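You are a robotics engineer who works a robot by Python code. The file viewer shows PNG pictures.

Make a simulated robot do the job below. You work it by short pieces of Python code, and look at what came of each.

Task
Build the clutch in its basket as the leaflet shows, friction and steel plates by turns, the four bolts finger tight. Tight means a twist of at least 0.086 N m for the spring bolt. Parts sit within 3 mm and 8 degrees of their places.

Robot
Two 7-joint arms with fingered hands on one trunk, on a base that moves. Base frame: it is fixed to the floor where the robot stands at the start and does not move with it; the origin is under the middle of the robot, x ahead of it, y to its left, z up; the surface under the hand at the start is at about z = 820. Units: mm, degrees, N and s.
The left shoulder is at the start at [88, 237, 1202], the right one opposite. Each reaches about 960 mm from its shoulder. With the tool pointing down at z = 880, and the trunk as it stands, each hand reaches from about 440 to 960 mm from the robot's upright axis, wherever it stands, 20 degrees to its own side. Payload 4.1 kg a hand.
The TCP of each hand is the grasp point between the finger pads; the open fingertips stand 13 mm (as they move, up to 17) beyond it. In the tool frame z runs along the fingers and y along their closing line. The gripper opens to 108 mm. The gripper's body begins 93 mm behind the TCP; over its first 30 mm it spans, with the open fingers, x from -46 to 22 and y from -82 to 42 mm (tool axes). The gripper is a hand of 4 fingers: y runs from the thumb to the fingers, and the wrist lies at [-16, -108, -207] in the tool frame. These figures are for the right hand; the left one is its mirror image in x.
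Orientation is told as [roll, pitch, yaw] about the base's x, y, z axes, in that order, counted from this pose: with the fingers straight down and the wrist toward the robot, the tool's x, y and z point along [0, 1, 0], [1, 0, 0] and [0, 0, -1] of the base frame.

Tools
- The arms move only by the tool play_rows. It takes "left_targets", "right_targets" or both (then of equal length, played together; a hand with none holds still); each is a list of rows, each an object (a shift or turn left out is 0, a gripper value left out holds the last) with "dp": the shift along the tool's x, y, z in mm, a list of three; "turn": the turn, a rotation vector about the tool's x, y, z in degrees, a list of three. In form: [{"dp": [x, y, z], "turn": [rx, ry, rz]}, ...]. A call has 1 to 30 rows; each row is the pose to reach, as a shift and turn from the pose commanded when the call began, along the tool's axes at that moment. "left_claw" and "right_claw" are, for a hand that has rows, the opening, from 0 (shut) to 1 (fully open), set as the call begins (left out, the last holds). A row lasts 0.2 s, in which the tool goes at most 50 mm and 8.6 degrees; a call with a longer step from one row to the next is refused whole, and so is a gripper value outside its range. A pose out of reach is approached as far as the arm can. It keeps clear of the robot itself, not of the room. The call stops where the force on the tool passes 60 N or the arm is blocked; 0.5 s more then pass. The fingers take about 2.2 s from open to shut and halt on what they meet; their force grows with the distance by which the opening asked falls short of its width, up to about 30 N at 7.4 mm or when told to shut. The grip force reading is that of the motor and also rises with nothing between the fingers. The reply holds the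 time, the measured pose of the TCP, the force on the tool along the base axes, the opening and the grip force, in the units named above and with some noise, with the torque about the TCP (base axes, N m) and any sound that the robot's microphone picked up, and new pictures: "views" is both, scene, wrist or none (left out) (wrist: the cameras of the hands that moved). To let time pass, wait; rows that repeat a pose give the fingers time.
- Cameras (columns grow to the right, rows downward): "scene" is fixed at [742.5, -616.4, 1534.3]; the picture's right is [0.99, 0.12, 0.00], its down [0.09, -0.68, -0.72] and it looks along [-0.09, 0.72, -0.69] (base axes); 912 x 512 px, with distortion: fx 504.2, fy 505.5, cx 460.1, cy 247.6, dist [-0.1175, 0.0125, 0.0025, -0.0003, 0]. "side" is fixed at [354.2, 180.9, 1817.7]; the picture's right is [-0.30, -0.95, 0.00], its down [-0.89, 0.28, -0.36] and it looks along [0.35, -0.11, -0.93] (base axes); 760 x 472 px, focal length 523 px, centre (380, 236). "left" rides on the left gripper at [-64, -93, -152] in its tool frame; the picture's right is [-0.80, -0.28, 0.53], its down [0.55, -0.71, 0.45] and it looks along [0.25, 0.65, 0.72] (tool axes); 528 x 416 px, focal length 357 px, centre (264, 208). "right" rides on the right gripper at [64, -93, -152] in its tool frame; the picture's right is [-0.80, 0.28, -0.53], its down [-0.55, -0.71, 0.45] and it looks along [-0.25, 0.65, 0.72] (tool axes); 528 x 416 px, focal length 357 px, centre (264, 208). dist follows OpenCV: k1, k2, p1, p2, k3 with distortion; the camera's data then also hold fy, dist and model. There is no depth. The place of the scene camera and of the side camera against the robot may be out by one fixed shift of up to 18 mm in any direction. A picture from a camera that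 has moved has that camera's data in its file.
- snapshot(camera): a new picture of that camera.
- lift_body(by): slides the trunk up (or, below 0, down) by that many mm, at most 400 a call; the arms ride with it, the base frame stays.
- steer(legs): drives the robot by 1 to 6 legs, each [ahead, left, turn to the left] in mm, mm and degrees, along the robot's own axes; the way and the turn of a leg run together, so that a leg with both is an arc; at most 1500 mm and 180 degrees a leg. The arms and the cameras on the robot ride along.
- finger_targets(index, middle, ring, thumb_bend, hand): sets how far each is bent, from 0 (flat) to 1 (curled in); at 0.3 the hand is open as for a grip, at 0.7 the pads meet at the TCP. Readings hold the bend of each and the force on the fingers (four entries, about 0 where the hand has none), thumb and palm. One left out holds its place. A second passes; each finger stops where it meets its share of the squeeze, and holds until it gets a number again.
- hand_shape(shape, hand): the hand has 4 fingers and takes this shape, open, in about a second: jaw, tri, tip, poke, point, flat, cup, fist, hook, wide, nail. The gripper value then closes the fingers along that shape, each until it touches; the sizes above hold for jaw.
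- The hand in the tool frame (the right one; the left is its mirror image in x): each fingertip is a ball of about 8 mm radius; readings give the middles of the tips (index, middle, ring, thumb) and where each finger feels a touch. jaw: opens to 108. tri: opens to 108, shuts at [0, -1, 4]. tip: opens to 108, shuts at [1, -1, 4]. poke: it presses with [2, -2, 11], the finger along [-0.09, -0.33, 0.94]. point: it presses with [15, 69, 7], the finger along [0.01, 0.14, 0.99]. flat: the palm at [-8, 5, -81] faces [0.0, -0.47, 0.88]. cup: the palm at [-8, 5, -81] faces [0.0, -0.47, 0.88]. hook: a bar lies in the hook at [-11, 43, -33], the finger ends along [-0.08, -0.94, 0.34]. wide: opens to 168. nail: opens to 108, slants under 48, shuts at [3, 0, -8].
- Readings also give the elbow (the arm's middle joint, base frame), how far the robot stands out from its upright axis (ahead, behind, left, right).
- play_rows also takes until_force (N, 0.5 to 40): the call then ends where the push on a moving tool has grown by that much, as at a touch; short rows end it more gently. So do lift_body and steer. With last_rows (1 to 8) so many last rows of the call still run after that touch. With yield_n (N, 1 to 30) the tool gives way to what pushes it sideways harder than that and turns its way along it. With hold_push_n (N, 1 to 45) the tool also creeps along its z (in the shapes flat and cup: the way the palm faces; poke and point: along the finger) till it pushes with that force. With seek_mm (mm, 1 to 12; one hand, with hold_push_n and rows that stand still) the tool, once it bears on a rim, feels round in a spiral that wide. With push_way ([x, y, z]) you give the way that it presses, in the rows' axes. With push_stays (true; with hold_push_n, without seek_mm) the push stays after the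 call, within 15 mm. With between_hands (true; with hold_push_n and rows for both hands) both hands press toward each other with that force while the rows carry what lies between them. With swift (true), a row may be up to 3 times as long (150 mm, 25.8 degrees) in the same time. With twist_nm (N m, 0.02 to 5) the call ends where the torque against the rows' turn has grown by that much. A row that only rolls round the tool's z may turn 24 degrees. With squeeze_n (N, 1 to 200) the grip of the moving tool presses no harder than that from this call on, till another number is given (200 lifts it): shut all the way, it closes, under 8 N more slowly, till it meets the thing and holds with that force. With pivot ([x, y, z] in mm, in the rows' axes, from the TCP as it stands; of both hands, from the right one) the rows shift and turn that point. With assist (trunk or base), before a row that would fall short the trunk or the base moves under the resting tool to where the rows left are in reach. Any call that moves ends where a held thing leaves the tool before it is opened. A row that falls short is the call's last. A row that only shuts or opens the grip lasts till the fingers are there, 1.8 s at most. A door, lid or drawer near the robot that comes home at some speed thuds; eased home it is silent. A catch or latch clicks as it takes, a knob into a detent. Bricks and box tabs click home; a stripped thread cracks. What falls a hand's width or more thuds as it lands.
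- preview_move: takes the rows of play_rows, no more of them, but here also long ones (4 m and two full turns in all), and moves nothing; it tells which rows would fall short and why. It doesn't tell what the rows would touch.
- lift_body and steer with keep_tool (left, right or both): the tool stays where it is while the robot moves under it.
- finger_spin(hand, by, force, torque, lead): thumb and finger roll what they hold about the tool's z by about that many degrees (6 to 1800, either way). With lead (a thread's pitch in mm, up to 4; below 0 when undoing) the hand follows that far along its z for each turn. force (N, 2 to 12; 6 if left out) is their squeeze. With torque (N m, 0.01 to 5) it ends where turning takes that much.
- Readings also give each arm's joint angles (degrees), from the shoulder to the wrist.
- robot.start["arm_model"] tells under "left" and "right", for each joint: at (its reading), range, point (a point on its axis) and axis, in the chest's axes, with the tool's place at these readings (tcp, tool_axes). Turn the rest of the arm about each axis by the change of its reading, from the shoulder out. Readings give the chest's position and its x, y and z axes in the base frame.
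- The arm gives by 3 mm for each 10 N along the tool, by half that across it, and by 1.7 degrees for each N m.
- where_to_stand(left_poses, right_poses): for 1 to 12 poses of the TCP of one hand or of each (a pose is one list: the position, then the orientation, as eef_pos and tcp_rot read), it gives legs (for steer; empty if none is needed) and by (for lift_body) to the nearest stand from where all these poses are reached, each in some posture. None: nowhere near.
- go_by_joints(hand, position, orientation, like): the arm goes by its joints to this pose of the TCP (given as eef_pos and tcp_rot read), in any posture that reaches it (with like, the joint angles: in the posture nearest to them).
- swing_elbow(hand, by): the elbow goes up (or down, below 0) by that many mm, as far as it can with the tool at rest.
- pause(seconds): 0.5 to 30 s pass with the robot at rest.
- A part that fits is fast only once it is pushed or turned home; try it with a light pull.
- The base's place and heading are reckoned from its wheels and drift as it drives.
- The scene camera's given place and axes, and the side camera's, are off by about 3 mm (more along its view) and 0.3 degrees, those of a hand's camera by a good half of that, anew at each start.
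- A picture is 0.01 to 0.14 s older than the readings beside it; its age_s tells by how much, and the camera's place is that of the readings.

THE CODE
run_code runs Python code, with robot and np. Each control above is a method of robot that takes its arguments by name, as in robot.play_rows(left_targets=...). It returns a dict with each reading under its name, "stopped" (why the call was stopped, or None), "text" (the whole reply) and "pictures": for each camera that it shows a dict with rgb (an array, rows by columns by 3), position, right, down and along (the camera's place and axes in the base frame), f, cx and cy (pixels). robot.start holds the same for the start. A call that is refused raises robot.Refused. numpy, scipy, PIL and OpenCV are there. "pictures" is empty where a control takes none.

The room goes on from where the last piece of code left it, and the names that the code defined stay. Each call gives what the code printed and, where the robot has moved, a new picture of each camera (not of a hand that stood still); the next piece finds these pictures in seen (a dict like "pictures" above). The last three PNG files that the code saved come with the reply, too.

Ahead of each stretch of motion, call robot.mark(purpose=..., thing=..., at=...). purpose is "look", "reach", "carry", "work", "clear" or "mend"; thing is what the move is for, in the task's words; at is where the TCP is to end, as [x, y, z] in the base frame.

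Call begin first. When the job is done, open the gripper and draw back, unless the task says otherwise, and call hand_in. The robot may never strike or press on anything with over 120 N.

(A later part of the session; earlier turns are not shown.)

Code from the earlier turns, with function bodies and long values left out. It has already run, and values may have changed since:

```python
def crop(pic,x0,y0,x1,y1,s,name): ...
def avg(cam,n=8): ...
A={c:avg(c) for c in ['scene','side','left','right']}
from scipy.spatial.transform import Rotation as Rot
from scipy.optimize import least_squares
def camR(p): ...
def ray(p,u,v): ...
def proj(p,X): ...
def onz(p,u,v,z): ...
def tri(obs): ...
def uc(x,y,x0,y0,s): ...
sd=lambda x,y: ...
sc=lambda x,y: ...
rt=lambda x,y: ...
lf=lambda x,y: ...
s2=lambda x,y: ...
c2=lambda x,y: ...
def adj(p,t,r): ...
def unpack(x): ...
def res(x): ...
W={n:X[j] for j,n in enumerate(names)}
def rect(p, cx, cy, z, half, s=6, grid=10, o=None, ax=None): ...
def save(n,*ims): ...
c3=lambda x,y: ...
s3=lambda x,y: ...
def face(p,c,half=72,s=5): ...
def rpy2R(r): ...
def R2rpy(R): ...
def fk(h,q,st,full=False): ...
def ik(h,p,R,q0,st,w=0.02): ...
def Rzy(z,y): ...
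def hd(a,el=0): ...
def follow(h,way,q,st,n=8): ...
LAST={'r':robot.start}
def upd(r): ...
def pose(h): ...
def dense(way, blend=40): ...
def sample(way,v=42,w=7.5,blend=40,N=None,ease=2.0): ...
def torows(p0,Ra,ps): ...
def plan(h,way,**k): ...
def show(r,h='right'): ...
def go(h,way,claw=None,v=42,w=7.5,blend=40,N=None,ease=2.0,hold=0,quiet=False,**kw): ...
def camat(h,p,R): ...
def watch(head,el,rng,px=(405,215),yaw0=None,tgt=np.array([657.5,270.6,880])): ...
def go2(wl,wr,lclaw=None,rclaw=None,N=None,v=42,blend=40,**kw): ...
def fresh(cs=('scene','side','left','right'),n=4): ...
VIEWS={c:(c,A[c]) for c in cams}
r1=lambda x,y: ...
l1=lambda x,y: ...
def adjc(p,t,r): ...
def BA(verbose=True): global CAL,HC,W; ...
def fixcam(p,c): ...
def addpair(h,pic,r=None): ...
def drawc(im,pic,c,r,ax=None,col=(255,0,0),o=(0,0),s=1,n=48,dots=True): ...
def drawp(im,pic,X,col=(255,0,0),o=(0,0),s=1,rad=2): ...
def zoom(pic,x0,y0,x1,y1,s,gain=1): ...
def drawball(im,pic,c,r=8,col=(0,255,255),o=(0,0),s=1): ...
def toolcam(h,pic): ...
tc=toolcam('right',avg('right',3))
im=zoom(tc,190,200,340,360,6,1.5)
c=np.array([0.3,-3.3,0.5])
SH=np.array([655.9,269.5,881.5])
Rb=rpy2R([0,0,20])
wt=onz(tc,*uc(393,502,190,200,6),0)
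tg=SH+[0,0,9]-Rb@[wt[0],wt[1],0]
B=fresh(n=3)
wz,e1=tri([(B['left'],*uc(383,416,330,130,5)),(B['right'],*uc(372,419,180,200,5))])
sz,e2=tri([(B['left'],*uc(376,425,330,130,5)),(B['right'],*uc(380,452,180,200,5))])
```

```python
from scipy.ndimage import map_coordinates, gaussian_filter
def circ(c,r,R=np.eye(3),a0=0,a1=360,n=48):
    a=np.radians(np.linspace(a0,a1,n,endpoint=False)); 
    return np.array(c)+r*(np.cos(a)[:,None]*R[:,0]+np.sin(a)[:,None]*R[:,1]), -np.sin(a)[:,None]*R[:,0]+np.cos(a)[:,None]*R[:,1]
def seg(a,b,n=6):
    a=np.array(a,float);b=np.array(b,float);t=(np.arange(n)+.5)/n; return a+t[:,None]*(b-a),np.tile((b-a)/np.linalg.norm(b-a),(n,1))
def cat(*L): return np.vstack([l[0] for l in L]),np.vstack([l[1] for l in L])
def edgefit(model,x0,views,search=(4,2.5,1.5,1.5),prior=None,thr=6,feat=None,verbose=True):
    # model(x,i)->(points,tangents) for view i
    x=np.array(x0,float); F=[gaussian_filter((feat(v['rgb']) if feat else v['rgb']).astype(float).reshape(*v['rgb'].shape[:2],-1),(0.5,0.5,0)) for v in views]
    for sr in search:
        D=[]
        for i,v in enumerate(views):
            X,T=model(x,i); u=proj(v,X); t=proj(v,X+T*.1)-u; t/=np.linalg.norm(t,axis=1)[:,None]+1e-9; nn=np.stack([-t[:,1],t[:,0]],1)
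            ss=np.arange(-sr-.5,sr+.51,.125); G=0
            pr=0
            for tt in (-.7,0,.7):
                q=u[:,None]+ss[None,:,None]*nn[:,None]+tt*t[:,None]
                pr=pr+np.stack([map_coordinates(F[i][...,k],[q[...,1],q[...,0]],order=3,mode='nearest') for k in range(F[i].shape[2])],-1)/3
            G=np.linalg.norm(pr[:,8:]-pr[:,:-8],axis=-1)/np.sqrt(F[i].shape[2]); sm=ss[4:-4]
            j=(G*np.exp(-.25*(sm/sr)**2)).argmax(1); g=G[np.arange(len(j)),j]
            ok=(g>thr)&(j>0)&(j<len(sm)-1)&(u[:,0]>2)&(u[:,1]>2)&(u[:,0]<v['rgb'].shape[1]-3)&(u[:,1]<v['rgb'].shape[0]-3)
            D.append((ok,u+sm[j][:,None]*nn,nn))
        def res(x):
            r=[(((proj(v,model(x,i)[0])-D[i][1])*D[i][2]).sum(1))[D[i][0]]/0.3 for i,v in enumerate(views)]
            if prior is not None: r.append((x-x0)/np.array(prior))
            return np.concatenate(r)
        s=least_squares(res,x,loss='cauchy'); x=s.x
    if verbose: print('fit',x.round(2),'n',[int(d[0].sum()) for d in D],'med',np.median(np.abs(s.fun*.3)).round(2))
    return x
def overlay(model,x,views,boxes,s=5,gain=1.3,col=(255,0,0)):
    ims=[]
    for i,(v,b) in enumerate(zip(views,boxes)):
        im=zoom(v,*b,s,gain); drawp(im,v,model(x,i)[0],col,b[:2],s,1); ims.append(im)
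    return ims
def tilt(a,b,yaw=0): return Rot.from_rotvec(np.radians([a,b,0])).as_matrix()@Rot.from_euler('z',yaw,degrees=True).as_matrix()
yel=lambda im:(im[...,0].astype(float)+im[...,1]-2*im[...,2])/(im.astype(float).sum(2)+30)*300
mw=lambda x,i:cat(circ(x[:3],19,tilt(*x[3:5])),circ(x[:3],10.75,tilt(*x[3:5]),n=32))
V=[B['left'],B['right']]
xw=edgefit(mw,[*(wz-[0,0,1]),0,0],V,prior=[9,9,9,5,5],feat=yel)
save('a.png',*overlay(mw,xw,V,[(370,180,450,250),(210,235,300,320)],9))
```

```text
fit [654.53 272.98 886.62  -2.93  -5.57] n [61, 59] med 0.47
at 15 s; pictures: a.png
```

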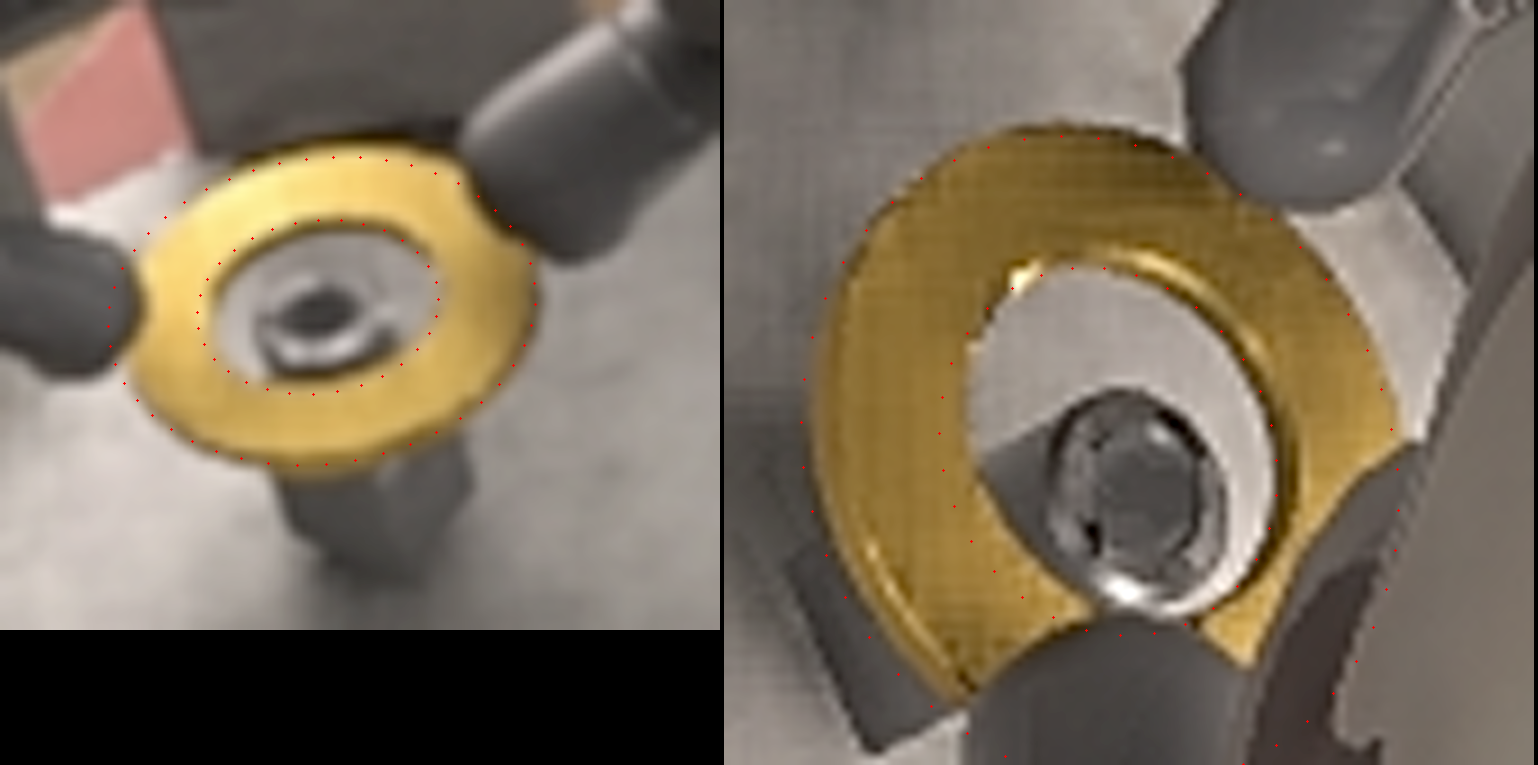

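```python
def sil(c,r,h,R,o,hole=False,n=48,a0=0,a1=360):
    # c = middle of the top face; outline of a cylinder of height h seen from o
    X,T=circ(c,r,R,a0,a1,n); rad=(X-c)/r; near=((np.array(o)-X)*rad).sum(1)>0
    low=near if not hole else ~near
    return X-low[:,None]*h*R[:,2],T
mw=lambda x,i:cat(sil(x[:3],x[5],2,tilt(*x[3:5]),V[i]['position']),sil(x[:3],x[6],2,tilt(*x[3:5]),V[i]['position'],True,32))
xw=edgefit(mw,[*wz,0,0,19,10.5],V,prior=[9,9,9,5,5,.5,.5],feat=yel)
save('a.png',*overlay(mw,xw,V,[(370,180,450,250),(210,235,300,320)],9))
sz,e2=tri([(B['left'],*uc(324,313,370,180,9)),(B['right'],*uc(1139-724,497,210,235,9))]); print(sz,e2,xw[:3]-sz)
```

```text
fit [ 6.5381e+02  2.7395e+02  8.8911e+02 -3.7500e+00  1.1000e-01  1.8980e+01
  9.7200e+00] n [73, 55] med 0.4
[656.11728234 269.16491438 882.04512425] [np.float64(0.6711799315153527), np.float64(0.671179931515449)] [-2.31173975  4.7809275   7.06021878]
at 15 s; pictures: a.png
```

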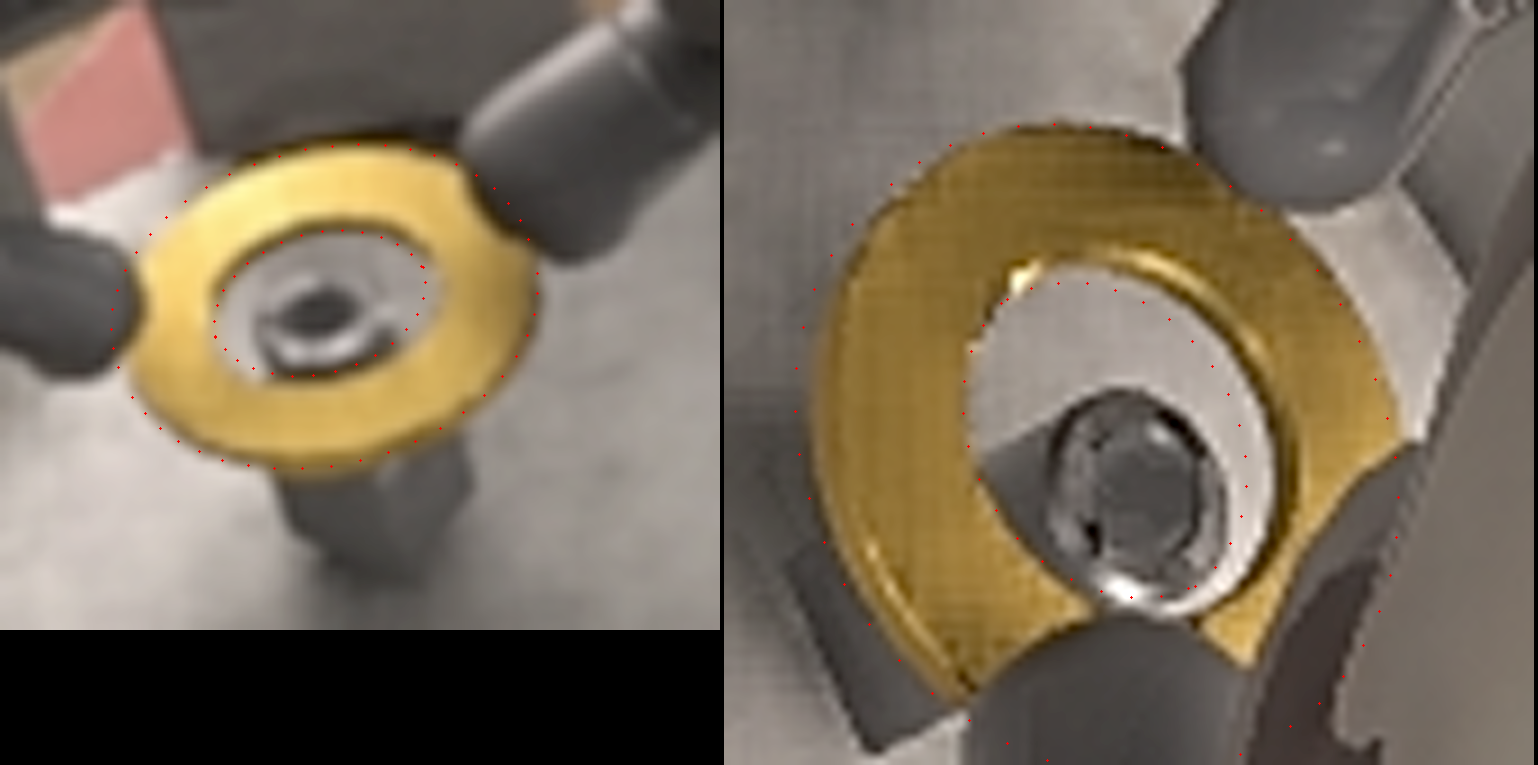

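```python
def basket(b,o,floor=False):
    cx,cy,zt,ri,ro,a0,hw,zf=b; L=[]; c=np.array([cx,cy,zt]); o=np.array(o)
    for k in range(6):
        s0=a0+60*k; mid=hd(s0+30); near=((o-c-mid*ri)@mid)>0
        ai=np.degrees(hw/ri); 
        # outline of the top: the far one of both arcs is always a true silhouette
        L.append(circ(c,ri,a0=s0+ai+4,a1=s0+60-ai,n=8)); L.append(circ(c,ro,a0=s0+ai+4,a1=s0+60-ai,n=8))
        for e,sg in ((s0+ai,1),(s0+60-ai,-1)):
            d=hd(e); t=hd(e+90)*sg  # t points into the wall
            v=o-(c+d*ri); facing=(v@t)<0; inner=(v@d)<0
            r=(ro if inner else ri) if facing else (ri if inner else ro)
            L.append(seg(c+d*r-[0,0,1],c+d*r-[0,0,(20 if floor else 9)],4))
        if floor:
            L.append(circ([cx,cy,zf],ro if near else ri,a0=s0+ai+4,a1=s0+60-ai,n=8))
    return cat(*L)
def shifted(v,t): q=dict(v); q['position']=np.array(v['position'])+t; return q
VB=[fixcam(A['left'],'left'),fixcam(VIEWS['l1'][1],'left'),B['right'],fixcam(VIEWS['side'][1],'side')]
def mb(x,i):
    X,T=cat(basket(x[:8],VB[i]['position'],True),circ([x[0],x[1],x[8]],6.5,n=16)); return X-x[9+3*i:12+3*i],T
x0=[656,269.5,880.5,58.5,62,10,9.6,853,881.5]+[0]*12
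xb=edgefit(mb,x0,VB,search=(2.5,1.5,1.2,1),prior=[3,3,3,2,2,3,2,4,3]+[.8]*12)
ims=overlay(mb,xb,VB,[(345,235,480,370),(330,160,505,310),(100,175,350,416),(240,250,330,340)],5)
save('a.png',ims[0],ims[1]); save('b.png',ims[2])
```

```text
fit [ 6.5630e+02  2.6931e+02  8.8057e+02  5.8130e+01  6.2010e+01  1.0620e+01
  9.3000e+00  8.5157e+02  8.8097e+02  6.0000e-02 -8.0000e-02  4.2000e-01
 -3.0000e-02  3.8000e-01  5.0000e-02 -2.0000e-01  9.0000e-02 -1.6500e+00
  1.5000e-01 -3.9000e-01  2.0000e-02] n [195, 190, 132, 182] med 0.22
at 15 s; pictures: a.png, b.png
```

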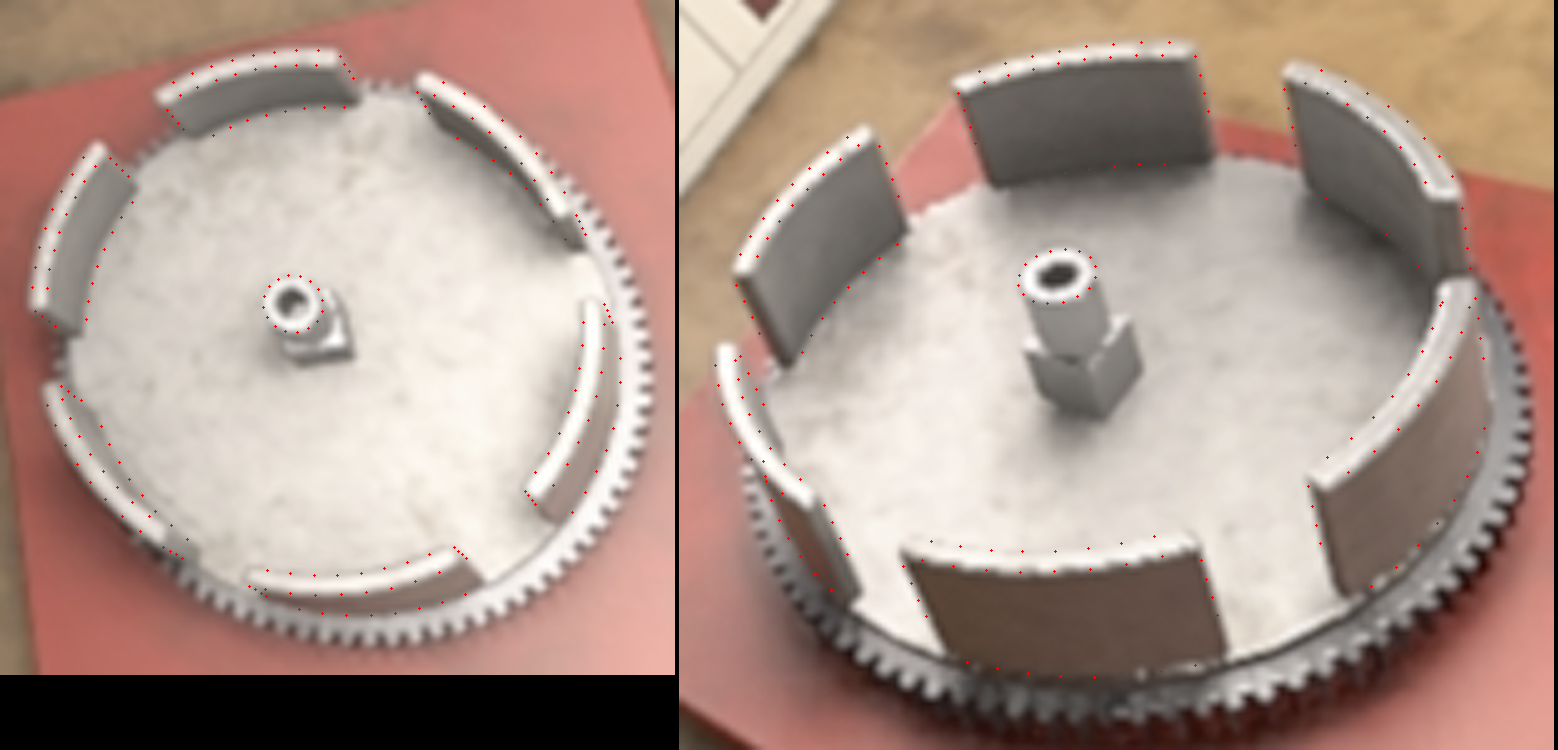

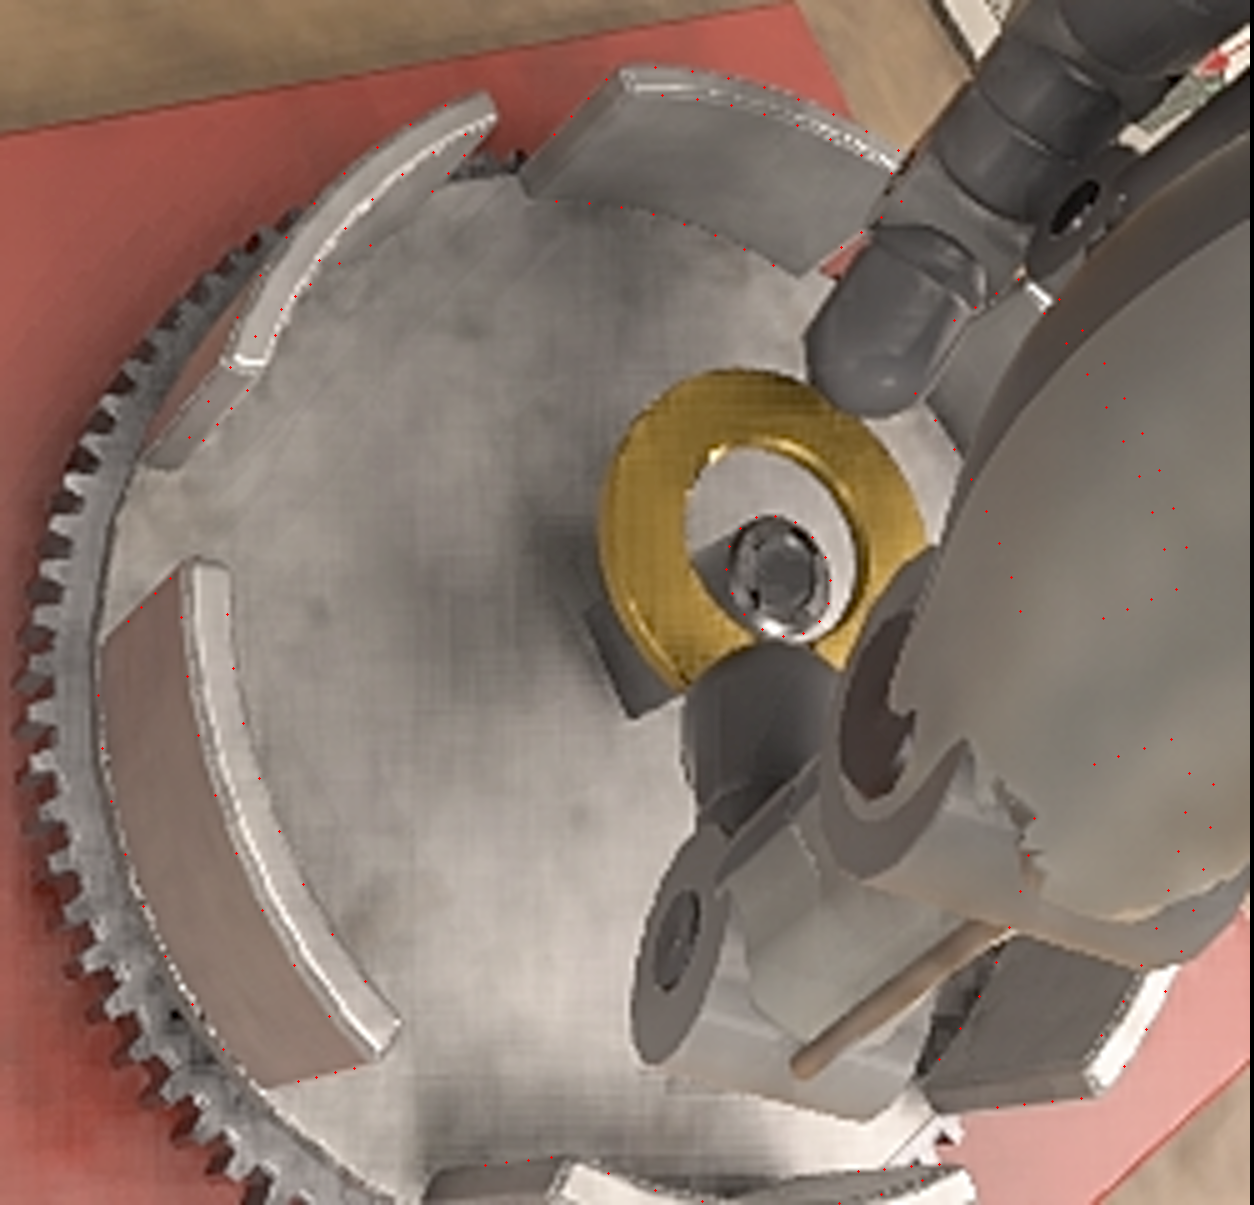

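```python
np.set_printoptions(suppress=True,linewidth=160)
BK=xb[:8].copy(); BC=np.array([BK[0],BK[1],0]); SH=np.array([BK[0],BK[1],xb[8]])
def reg(v,floor=False,extra=None,verbose=True,search=(3.5,2,1.2,1),pr=(1,.12)):
    def tf(X,x):
        c=np.array(v['position']); return (X-c-x[:3])@Rot.from_rotvec(np.radians(x[3:])).as_matrix()+c
    base=basket(BK,v['position'],floor)
    if extra is not None: base=cat(base,extra)
    m=lambda x,i:(tf(base[0],x),base[1])
    x=edgefit(m,np.zeros(6),[v],search=search,prior=[pr[0]]*3+[pr[1]]*3,verbose=verbose)
    return adj(v,x[:3],x[3:])
V=[reg(B['left'],True),reg(B['right'],True,circ(SH,6.5,n=16))]
xw=edgefit(mw,[*wz,0,0,19,10.75],V,prior=[9,9,9,5,5,.5,.3],feat=yel)
save('a.png',*overlay(mw,xw,V,[(370,180,450,250),(210,235,300,320)],9)); print(xw[:3]-SH)
```

```text
fit [ 0.46  0.7  -0.98 -0.17 -0.05 -0.11] n [150] med 0.29
fit [-0.17  0.51 -1.9  -0.18 -0.    0.06] n [131] med 0.15
fit [654.01 273.42 887.92  -3.96   1.63  18.92  10.25] n [73, 59] med 0.24
[-2.28561183  4.11215527  6.95444904]
at 15 s; pictures: a.png
```

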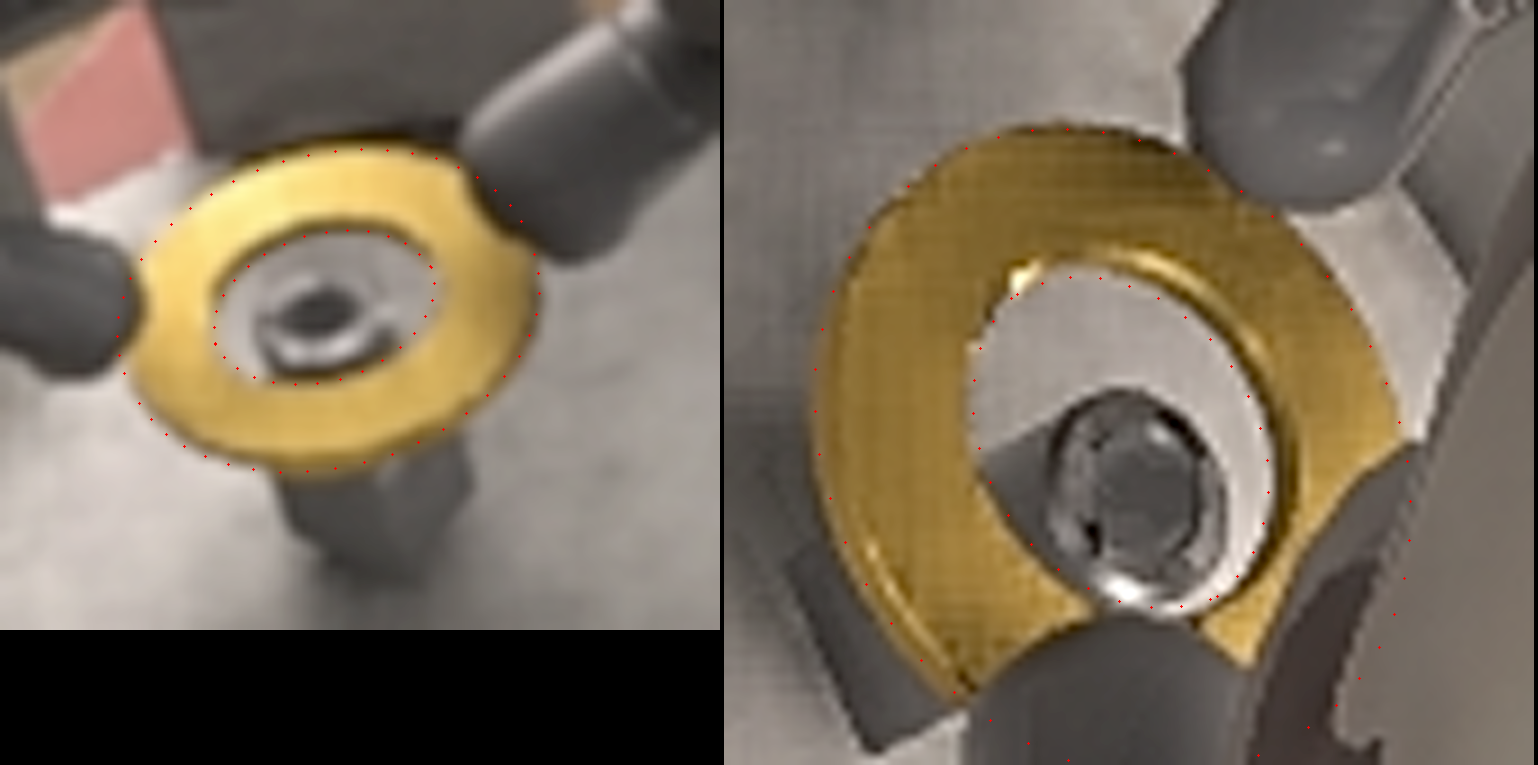

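```python
def onplane(p,u,v,c,n):
    o,d=ray(p,u,v); return o+d*((np.array(c)-o)@n)/(d@n)
p,R=pose('right')
def handview(v,x=0,half=90,s=5,c=(0,-40)):
    p,R=pose('right'); cc=p+R@[x,c[0],c[1]]; return rect(v,*cc,half,s,ax=(-R[:,1],-R[:,2]))
for n,xy in dict(tDIP=(668,285),iDIP=(130,437),iPIP=(15,368)).items():
    print(n,(R.T@(onplane(V[0],*uc(*xy,330,130,5),p+R[:,0]*8,R[:,0])-p)).round(1))
save('a.png',handview(V[0],8))
# square on the shaft
def msq(x,i):
    o=VB[i]['position']; L=[]; cs=[BC+hd(x[0]+45+90*k)*x[1]*2**.5 for k in range(4)]
    for k in range(4):
        if (o-BC)@hd(x[0]+90+90*k)>x[1]: L+=[seg(cs[k]+[0,0,BK[7]],cs[(k+1)%4]+[0,0,BK[7]],6),seg(cs[k]+[0,0,x[2]],cs[(k+1)%4]+[0,0,x[2]],6)]
    return cat(*L)
VB=[shifted(VB[i],xb[9+3*i:12+3*i]) for i in range(4)]
xs=edgefit(msq,[-19.4,7,865.5],VB[:2],search=(2,1.2,1),prior=[3,1,3])
save('b.png',*overlay(msq,xs,VB[:2],[(390,283,425,318),(390,205,430,250)],16))
```

```text
tDIP [  8.  -48.2 -19.5]
iDIP [  8.   36.2 -13.2]
iPIP [  8.   49.4 -34.9]
fit [-19.35   6.7  865.75] n [24, 23] med 0.12
at 15 s; pictures: a.png, b.png
```

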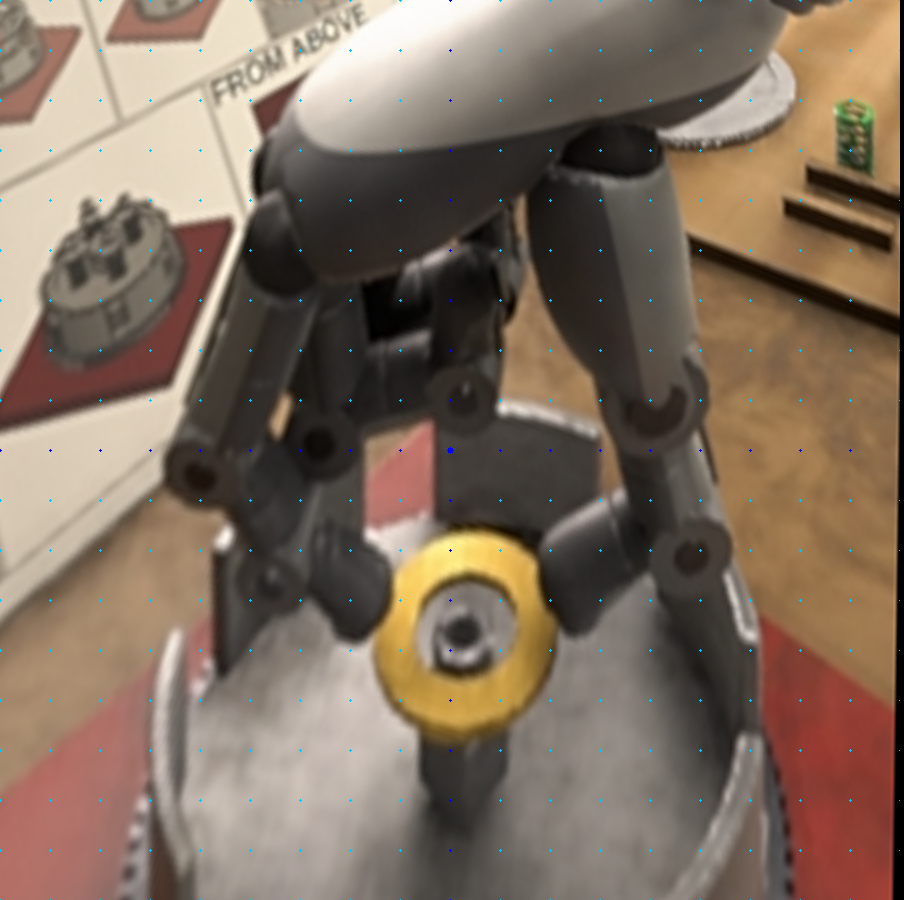

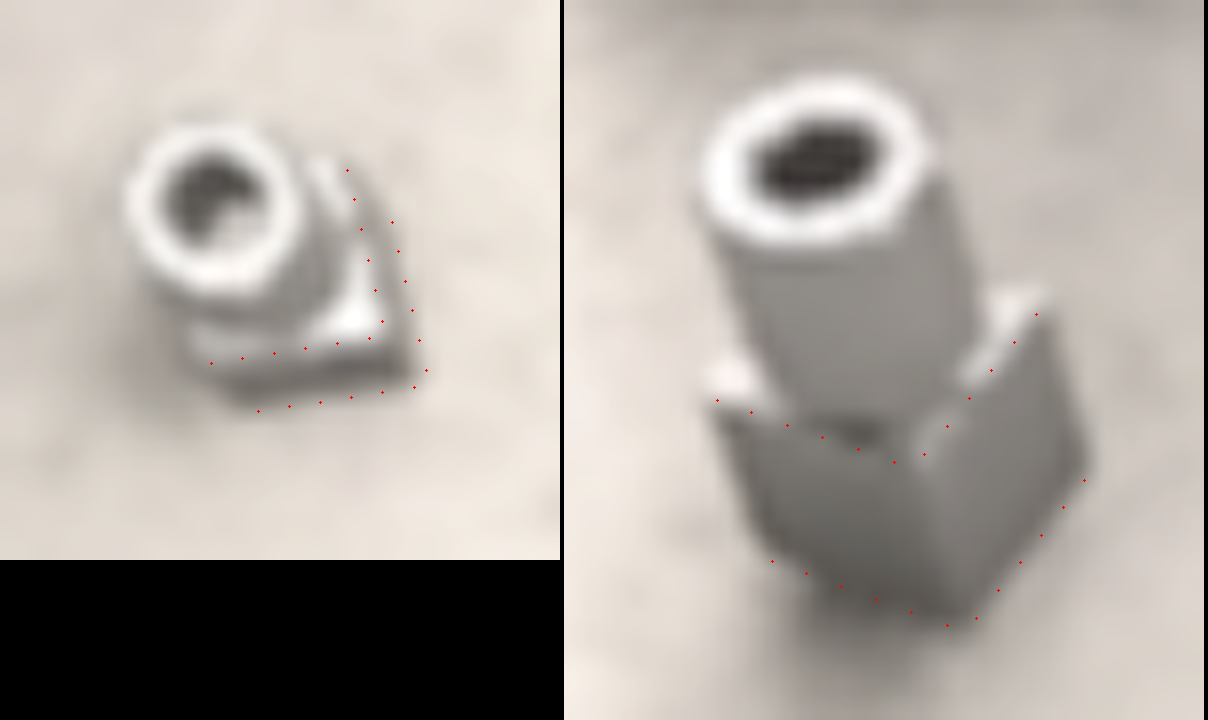

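```python
def rel(h,way,**k):
    p,R=pose(h); ww=[]
    for w in way:
        if isinstance(w,tuple): ww.append((p+np.array(w[0],float),Rot.from_rotvec(np.radians(w[1])).as_matrix()@R))
        else: ww.append((p+np.array(w,float),R))
    return go(h,ww,**k)
r=rel('right',[[2.3,-4.1,-3],[2.3,-4.1,-28]],v=5,blend=2,ease=1,until_force=2.5)
B=fresh(('left','right'),n=3); addpair('right',B['right']['raw'])
save('a.png',zoom(B['left'],330,150,500,320,5,1.3),zoom(B['right'],180,200,350,370,5,1.3))
```

```text
t 17.9 stop None | right [659.0, 265.6, 860.5] [-0.5, -0.2, 20.4] F [2.2, 1.3, -1.1] M [0.0, 0.02, 0.03] w 27.6 gf 2.8 [3.9, 0.1, 0.0, 0.0, 2.4, 0.0]
    ["right joints allow a turn about the tool's z of: [40.0, -30.0]"]
at 18 s; pictures: scene, right, side, a.png
```

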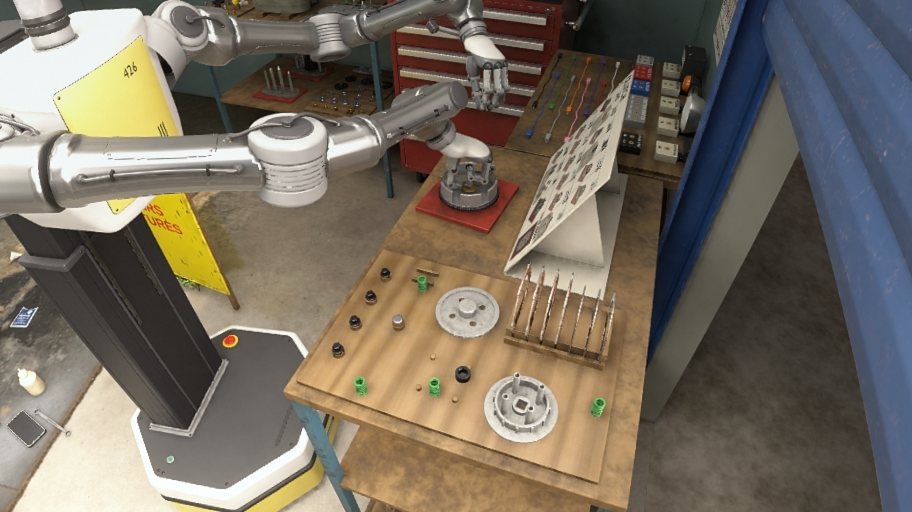

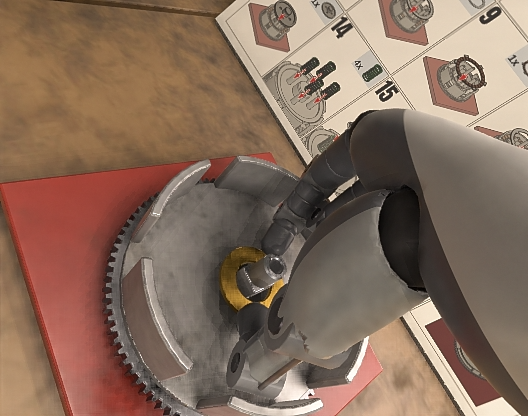

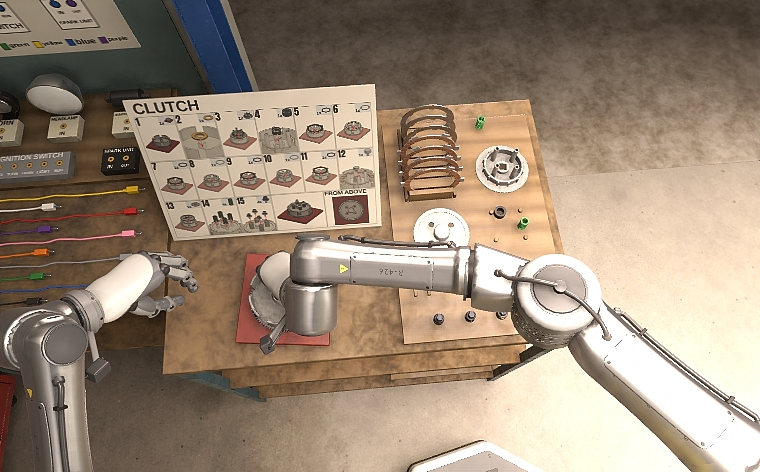

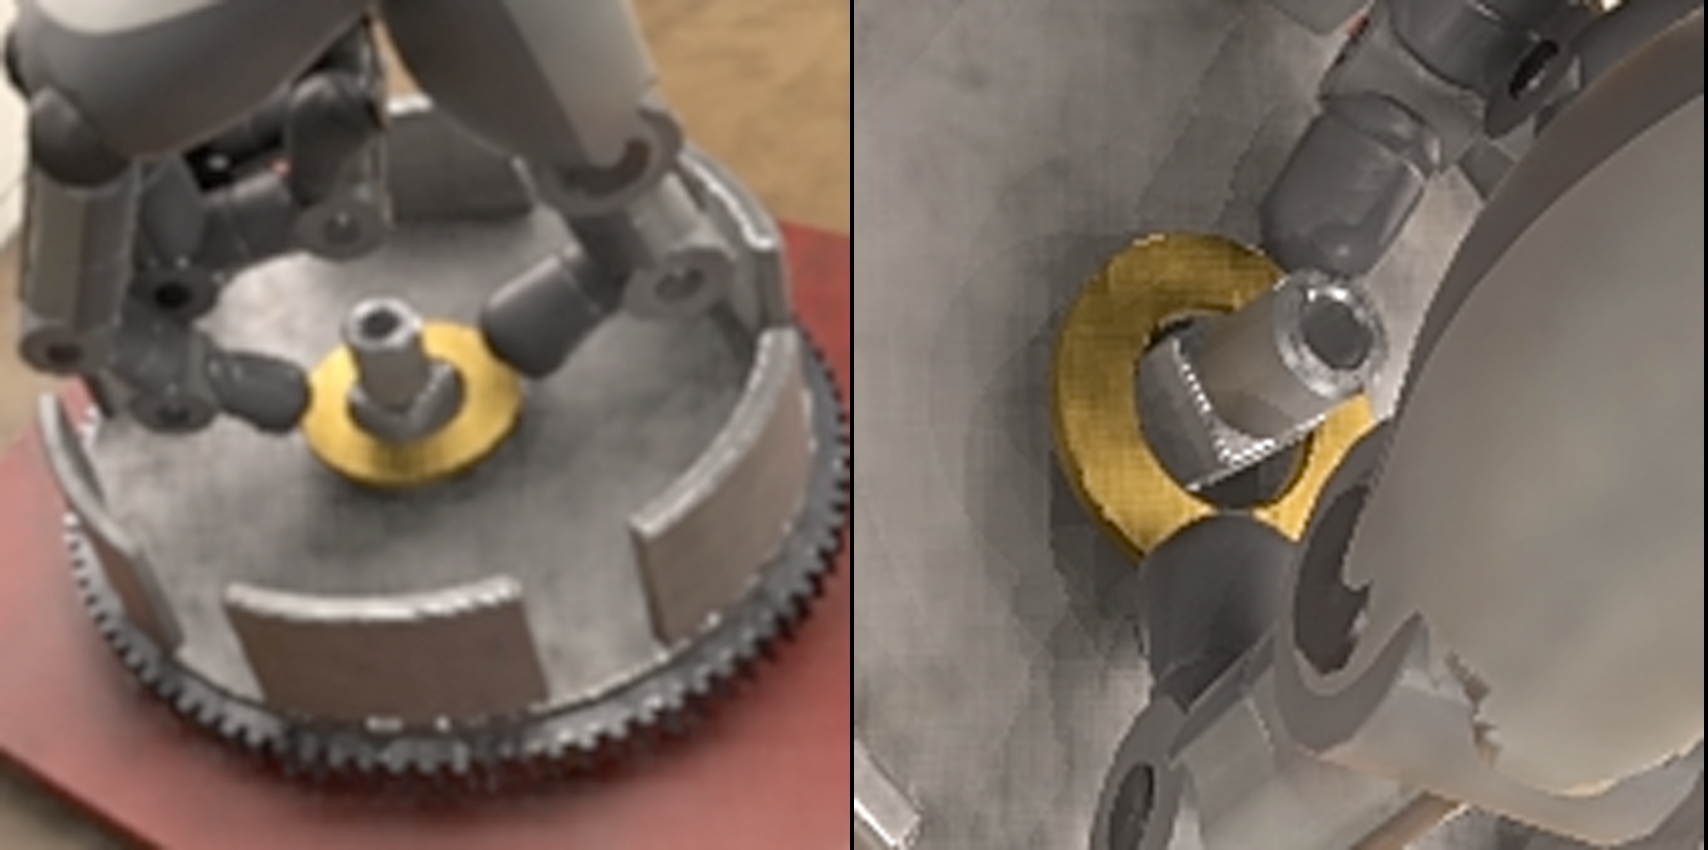

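```python
robot.mark(purpose='clear',thing='thrust washer',at=[660,266,925])
r=upd(robot.play_rows(right_targets=[{'dp':[0,1.2,-0.5]},{'dp':[0,2.5,-1]},{'dp':[0,2.5,-1]},{'dp':[0,2.5,-1]}],right_claw=0.39)); show(r)
q=robot.snapshot(camera='left')['pictures']['left']
save('a.png',zoom(q,330,150,500,320,5,1.3))
```

```text
t 19.0 stop None | right [660.5, 266.3, 861.2] [-0.5, -0.2, 20.4] F [1.5, -0.6, -0.5] M [0.01, 0.01, -0.01] w 41.6 gf 0.2 [0.1, 0.1, 0.0, 0.0, 1.1, 0.0]
    ["right joints allow a turn about the tool's z of: [40.0, -30.0]"]
at 19 s; pictures: scene, right, side, a.png
```

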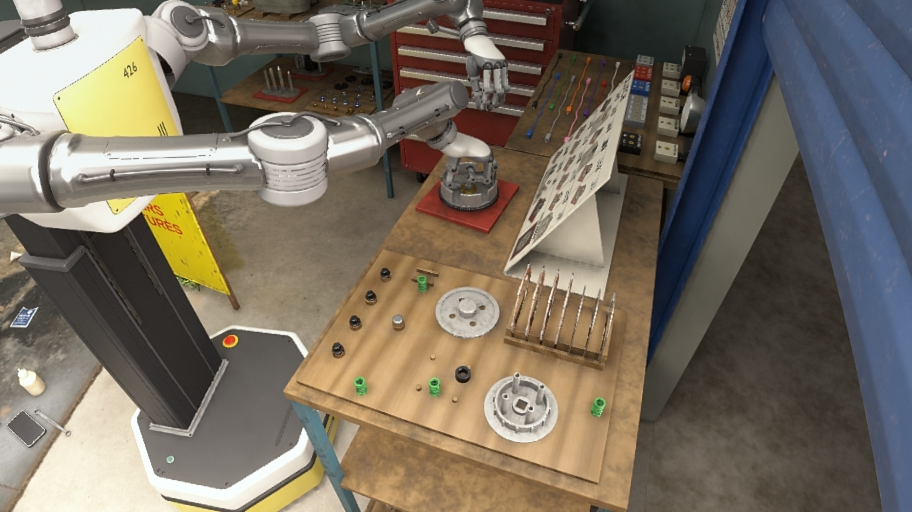

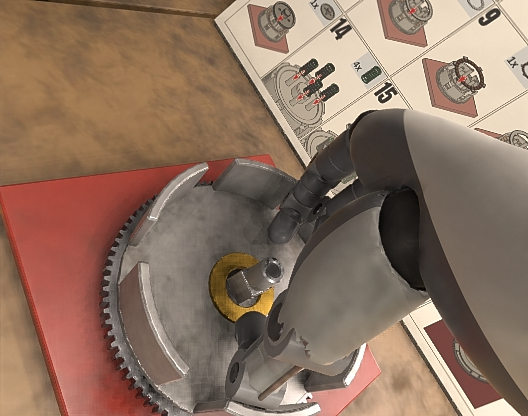

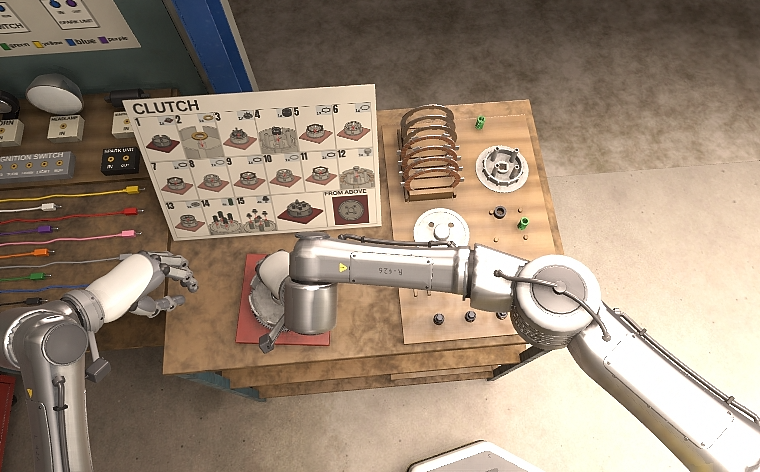

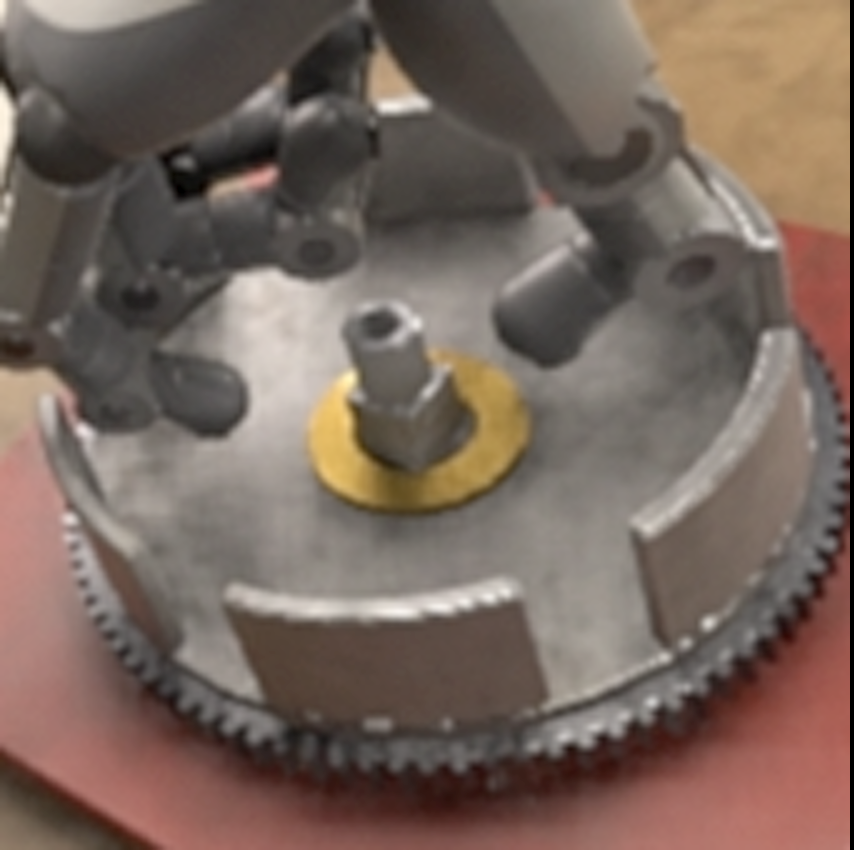

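```python
HUB=np.mean([W['post%d'%i] for i in (1,2,3,4)],0); print(HUB)
Rh=rpy2R([0,0,22.7]); p,R=pose('right')
robot.mark(purpose='reach',thing='hub',at=[HUB[0],HUB[1],872])
r=go('right',[(p+[1.5,0.5,75],R),([675,-170,960],Rh),([HUB[0],HUB[1],935],Rh)],blend=[35,70],v=45)
r=upd(robot.hand_shape(shape='tri',hand='right')); print(r['right_fingertips'])
B=fresh(n=3); addpair('right',B['right']['raw'])
save('a.png',zoom(B['right'],100,140,350,390,4,1))
```

```text
[ 792.74592219 -233.48924689  878.20392904]
t 23.1 stop None | right [769.5, -219.3, 937.2] [0.2, 0.0, 22.6] F [-0.7, -0.3, -0.9] M [0.02, -0.01, -0.02] w 41.9 gf 0.1 [0.1, 0.0, 0.0, 0.0, 0.0, 0.1]
    ['right hand out of reach, approached as far as the arm can: row 15 (row 15: joint 7 at its end (1 is at the shoulder); short by 12.0 mm and 0.0 degrees)', "right joints allow a turn about the tool's z of: [130.0, 0.0]"]
[[9.2, 58.7, 4.5], [-9.3, 59.3, 4.2], [-26.4, -7.4, -60.0], [-7.3, -59.0, 1.7]]
at 24 s; pictures: scene, right, side, a.png
```

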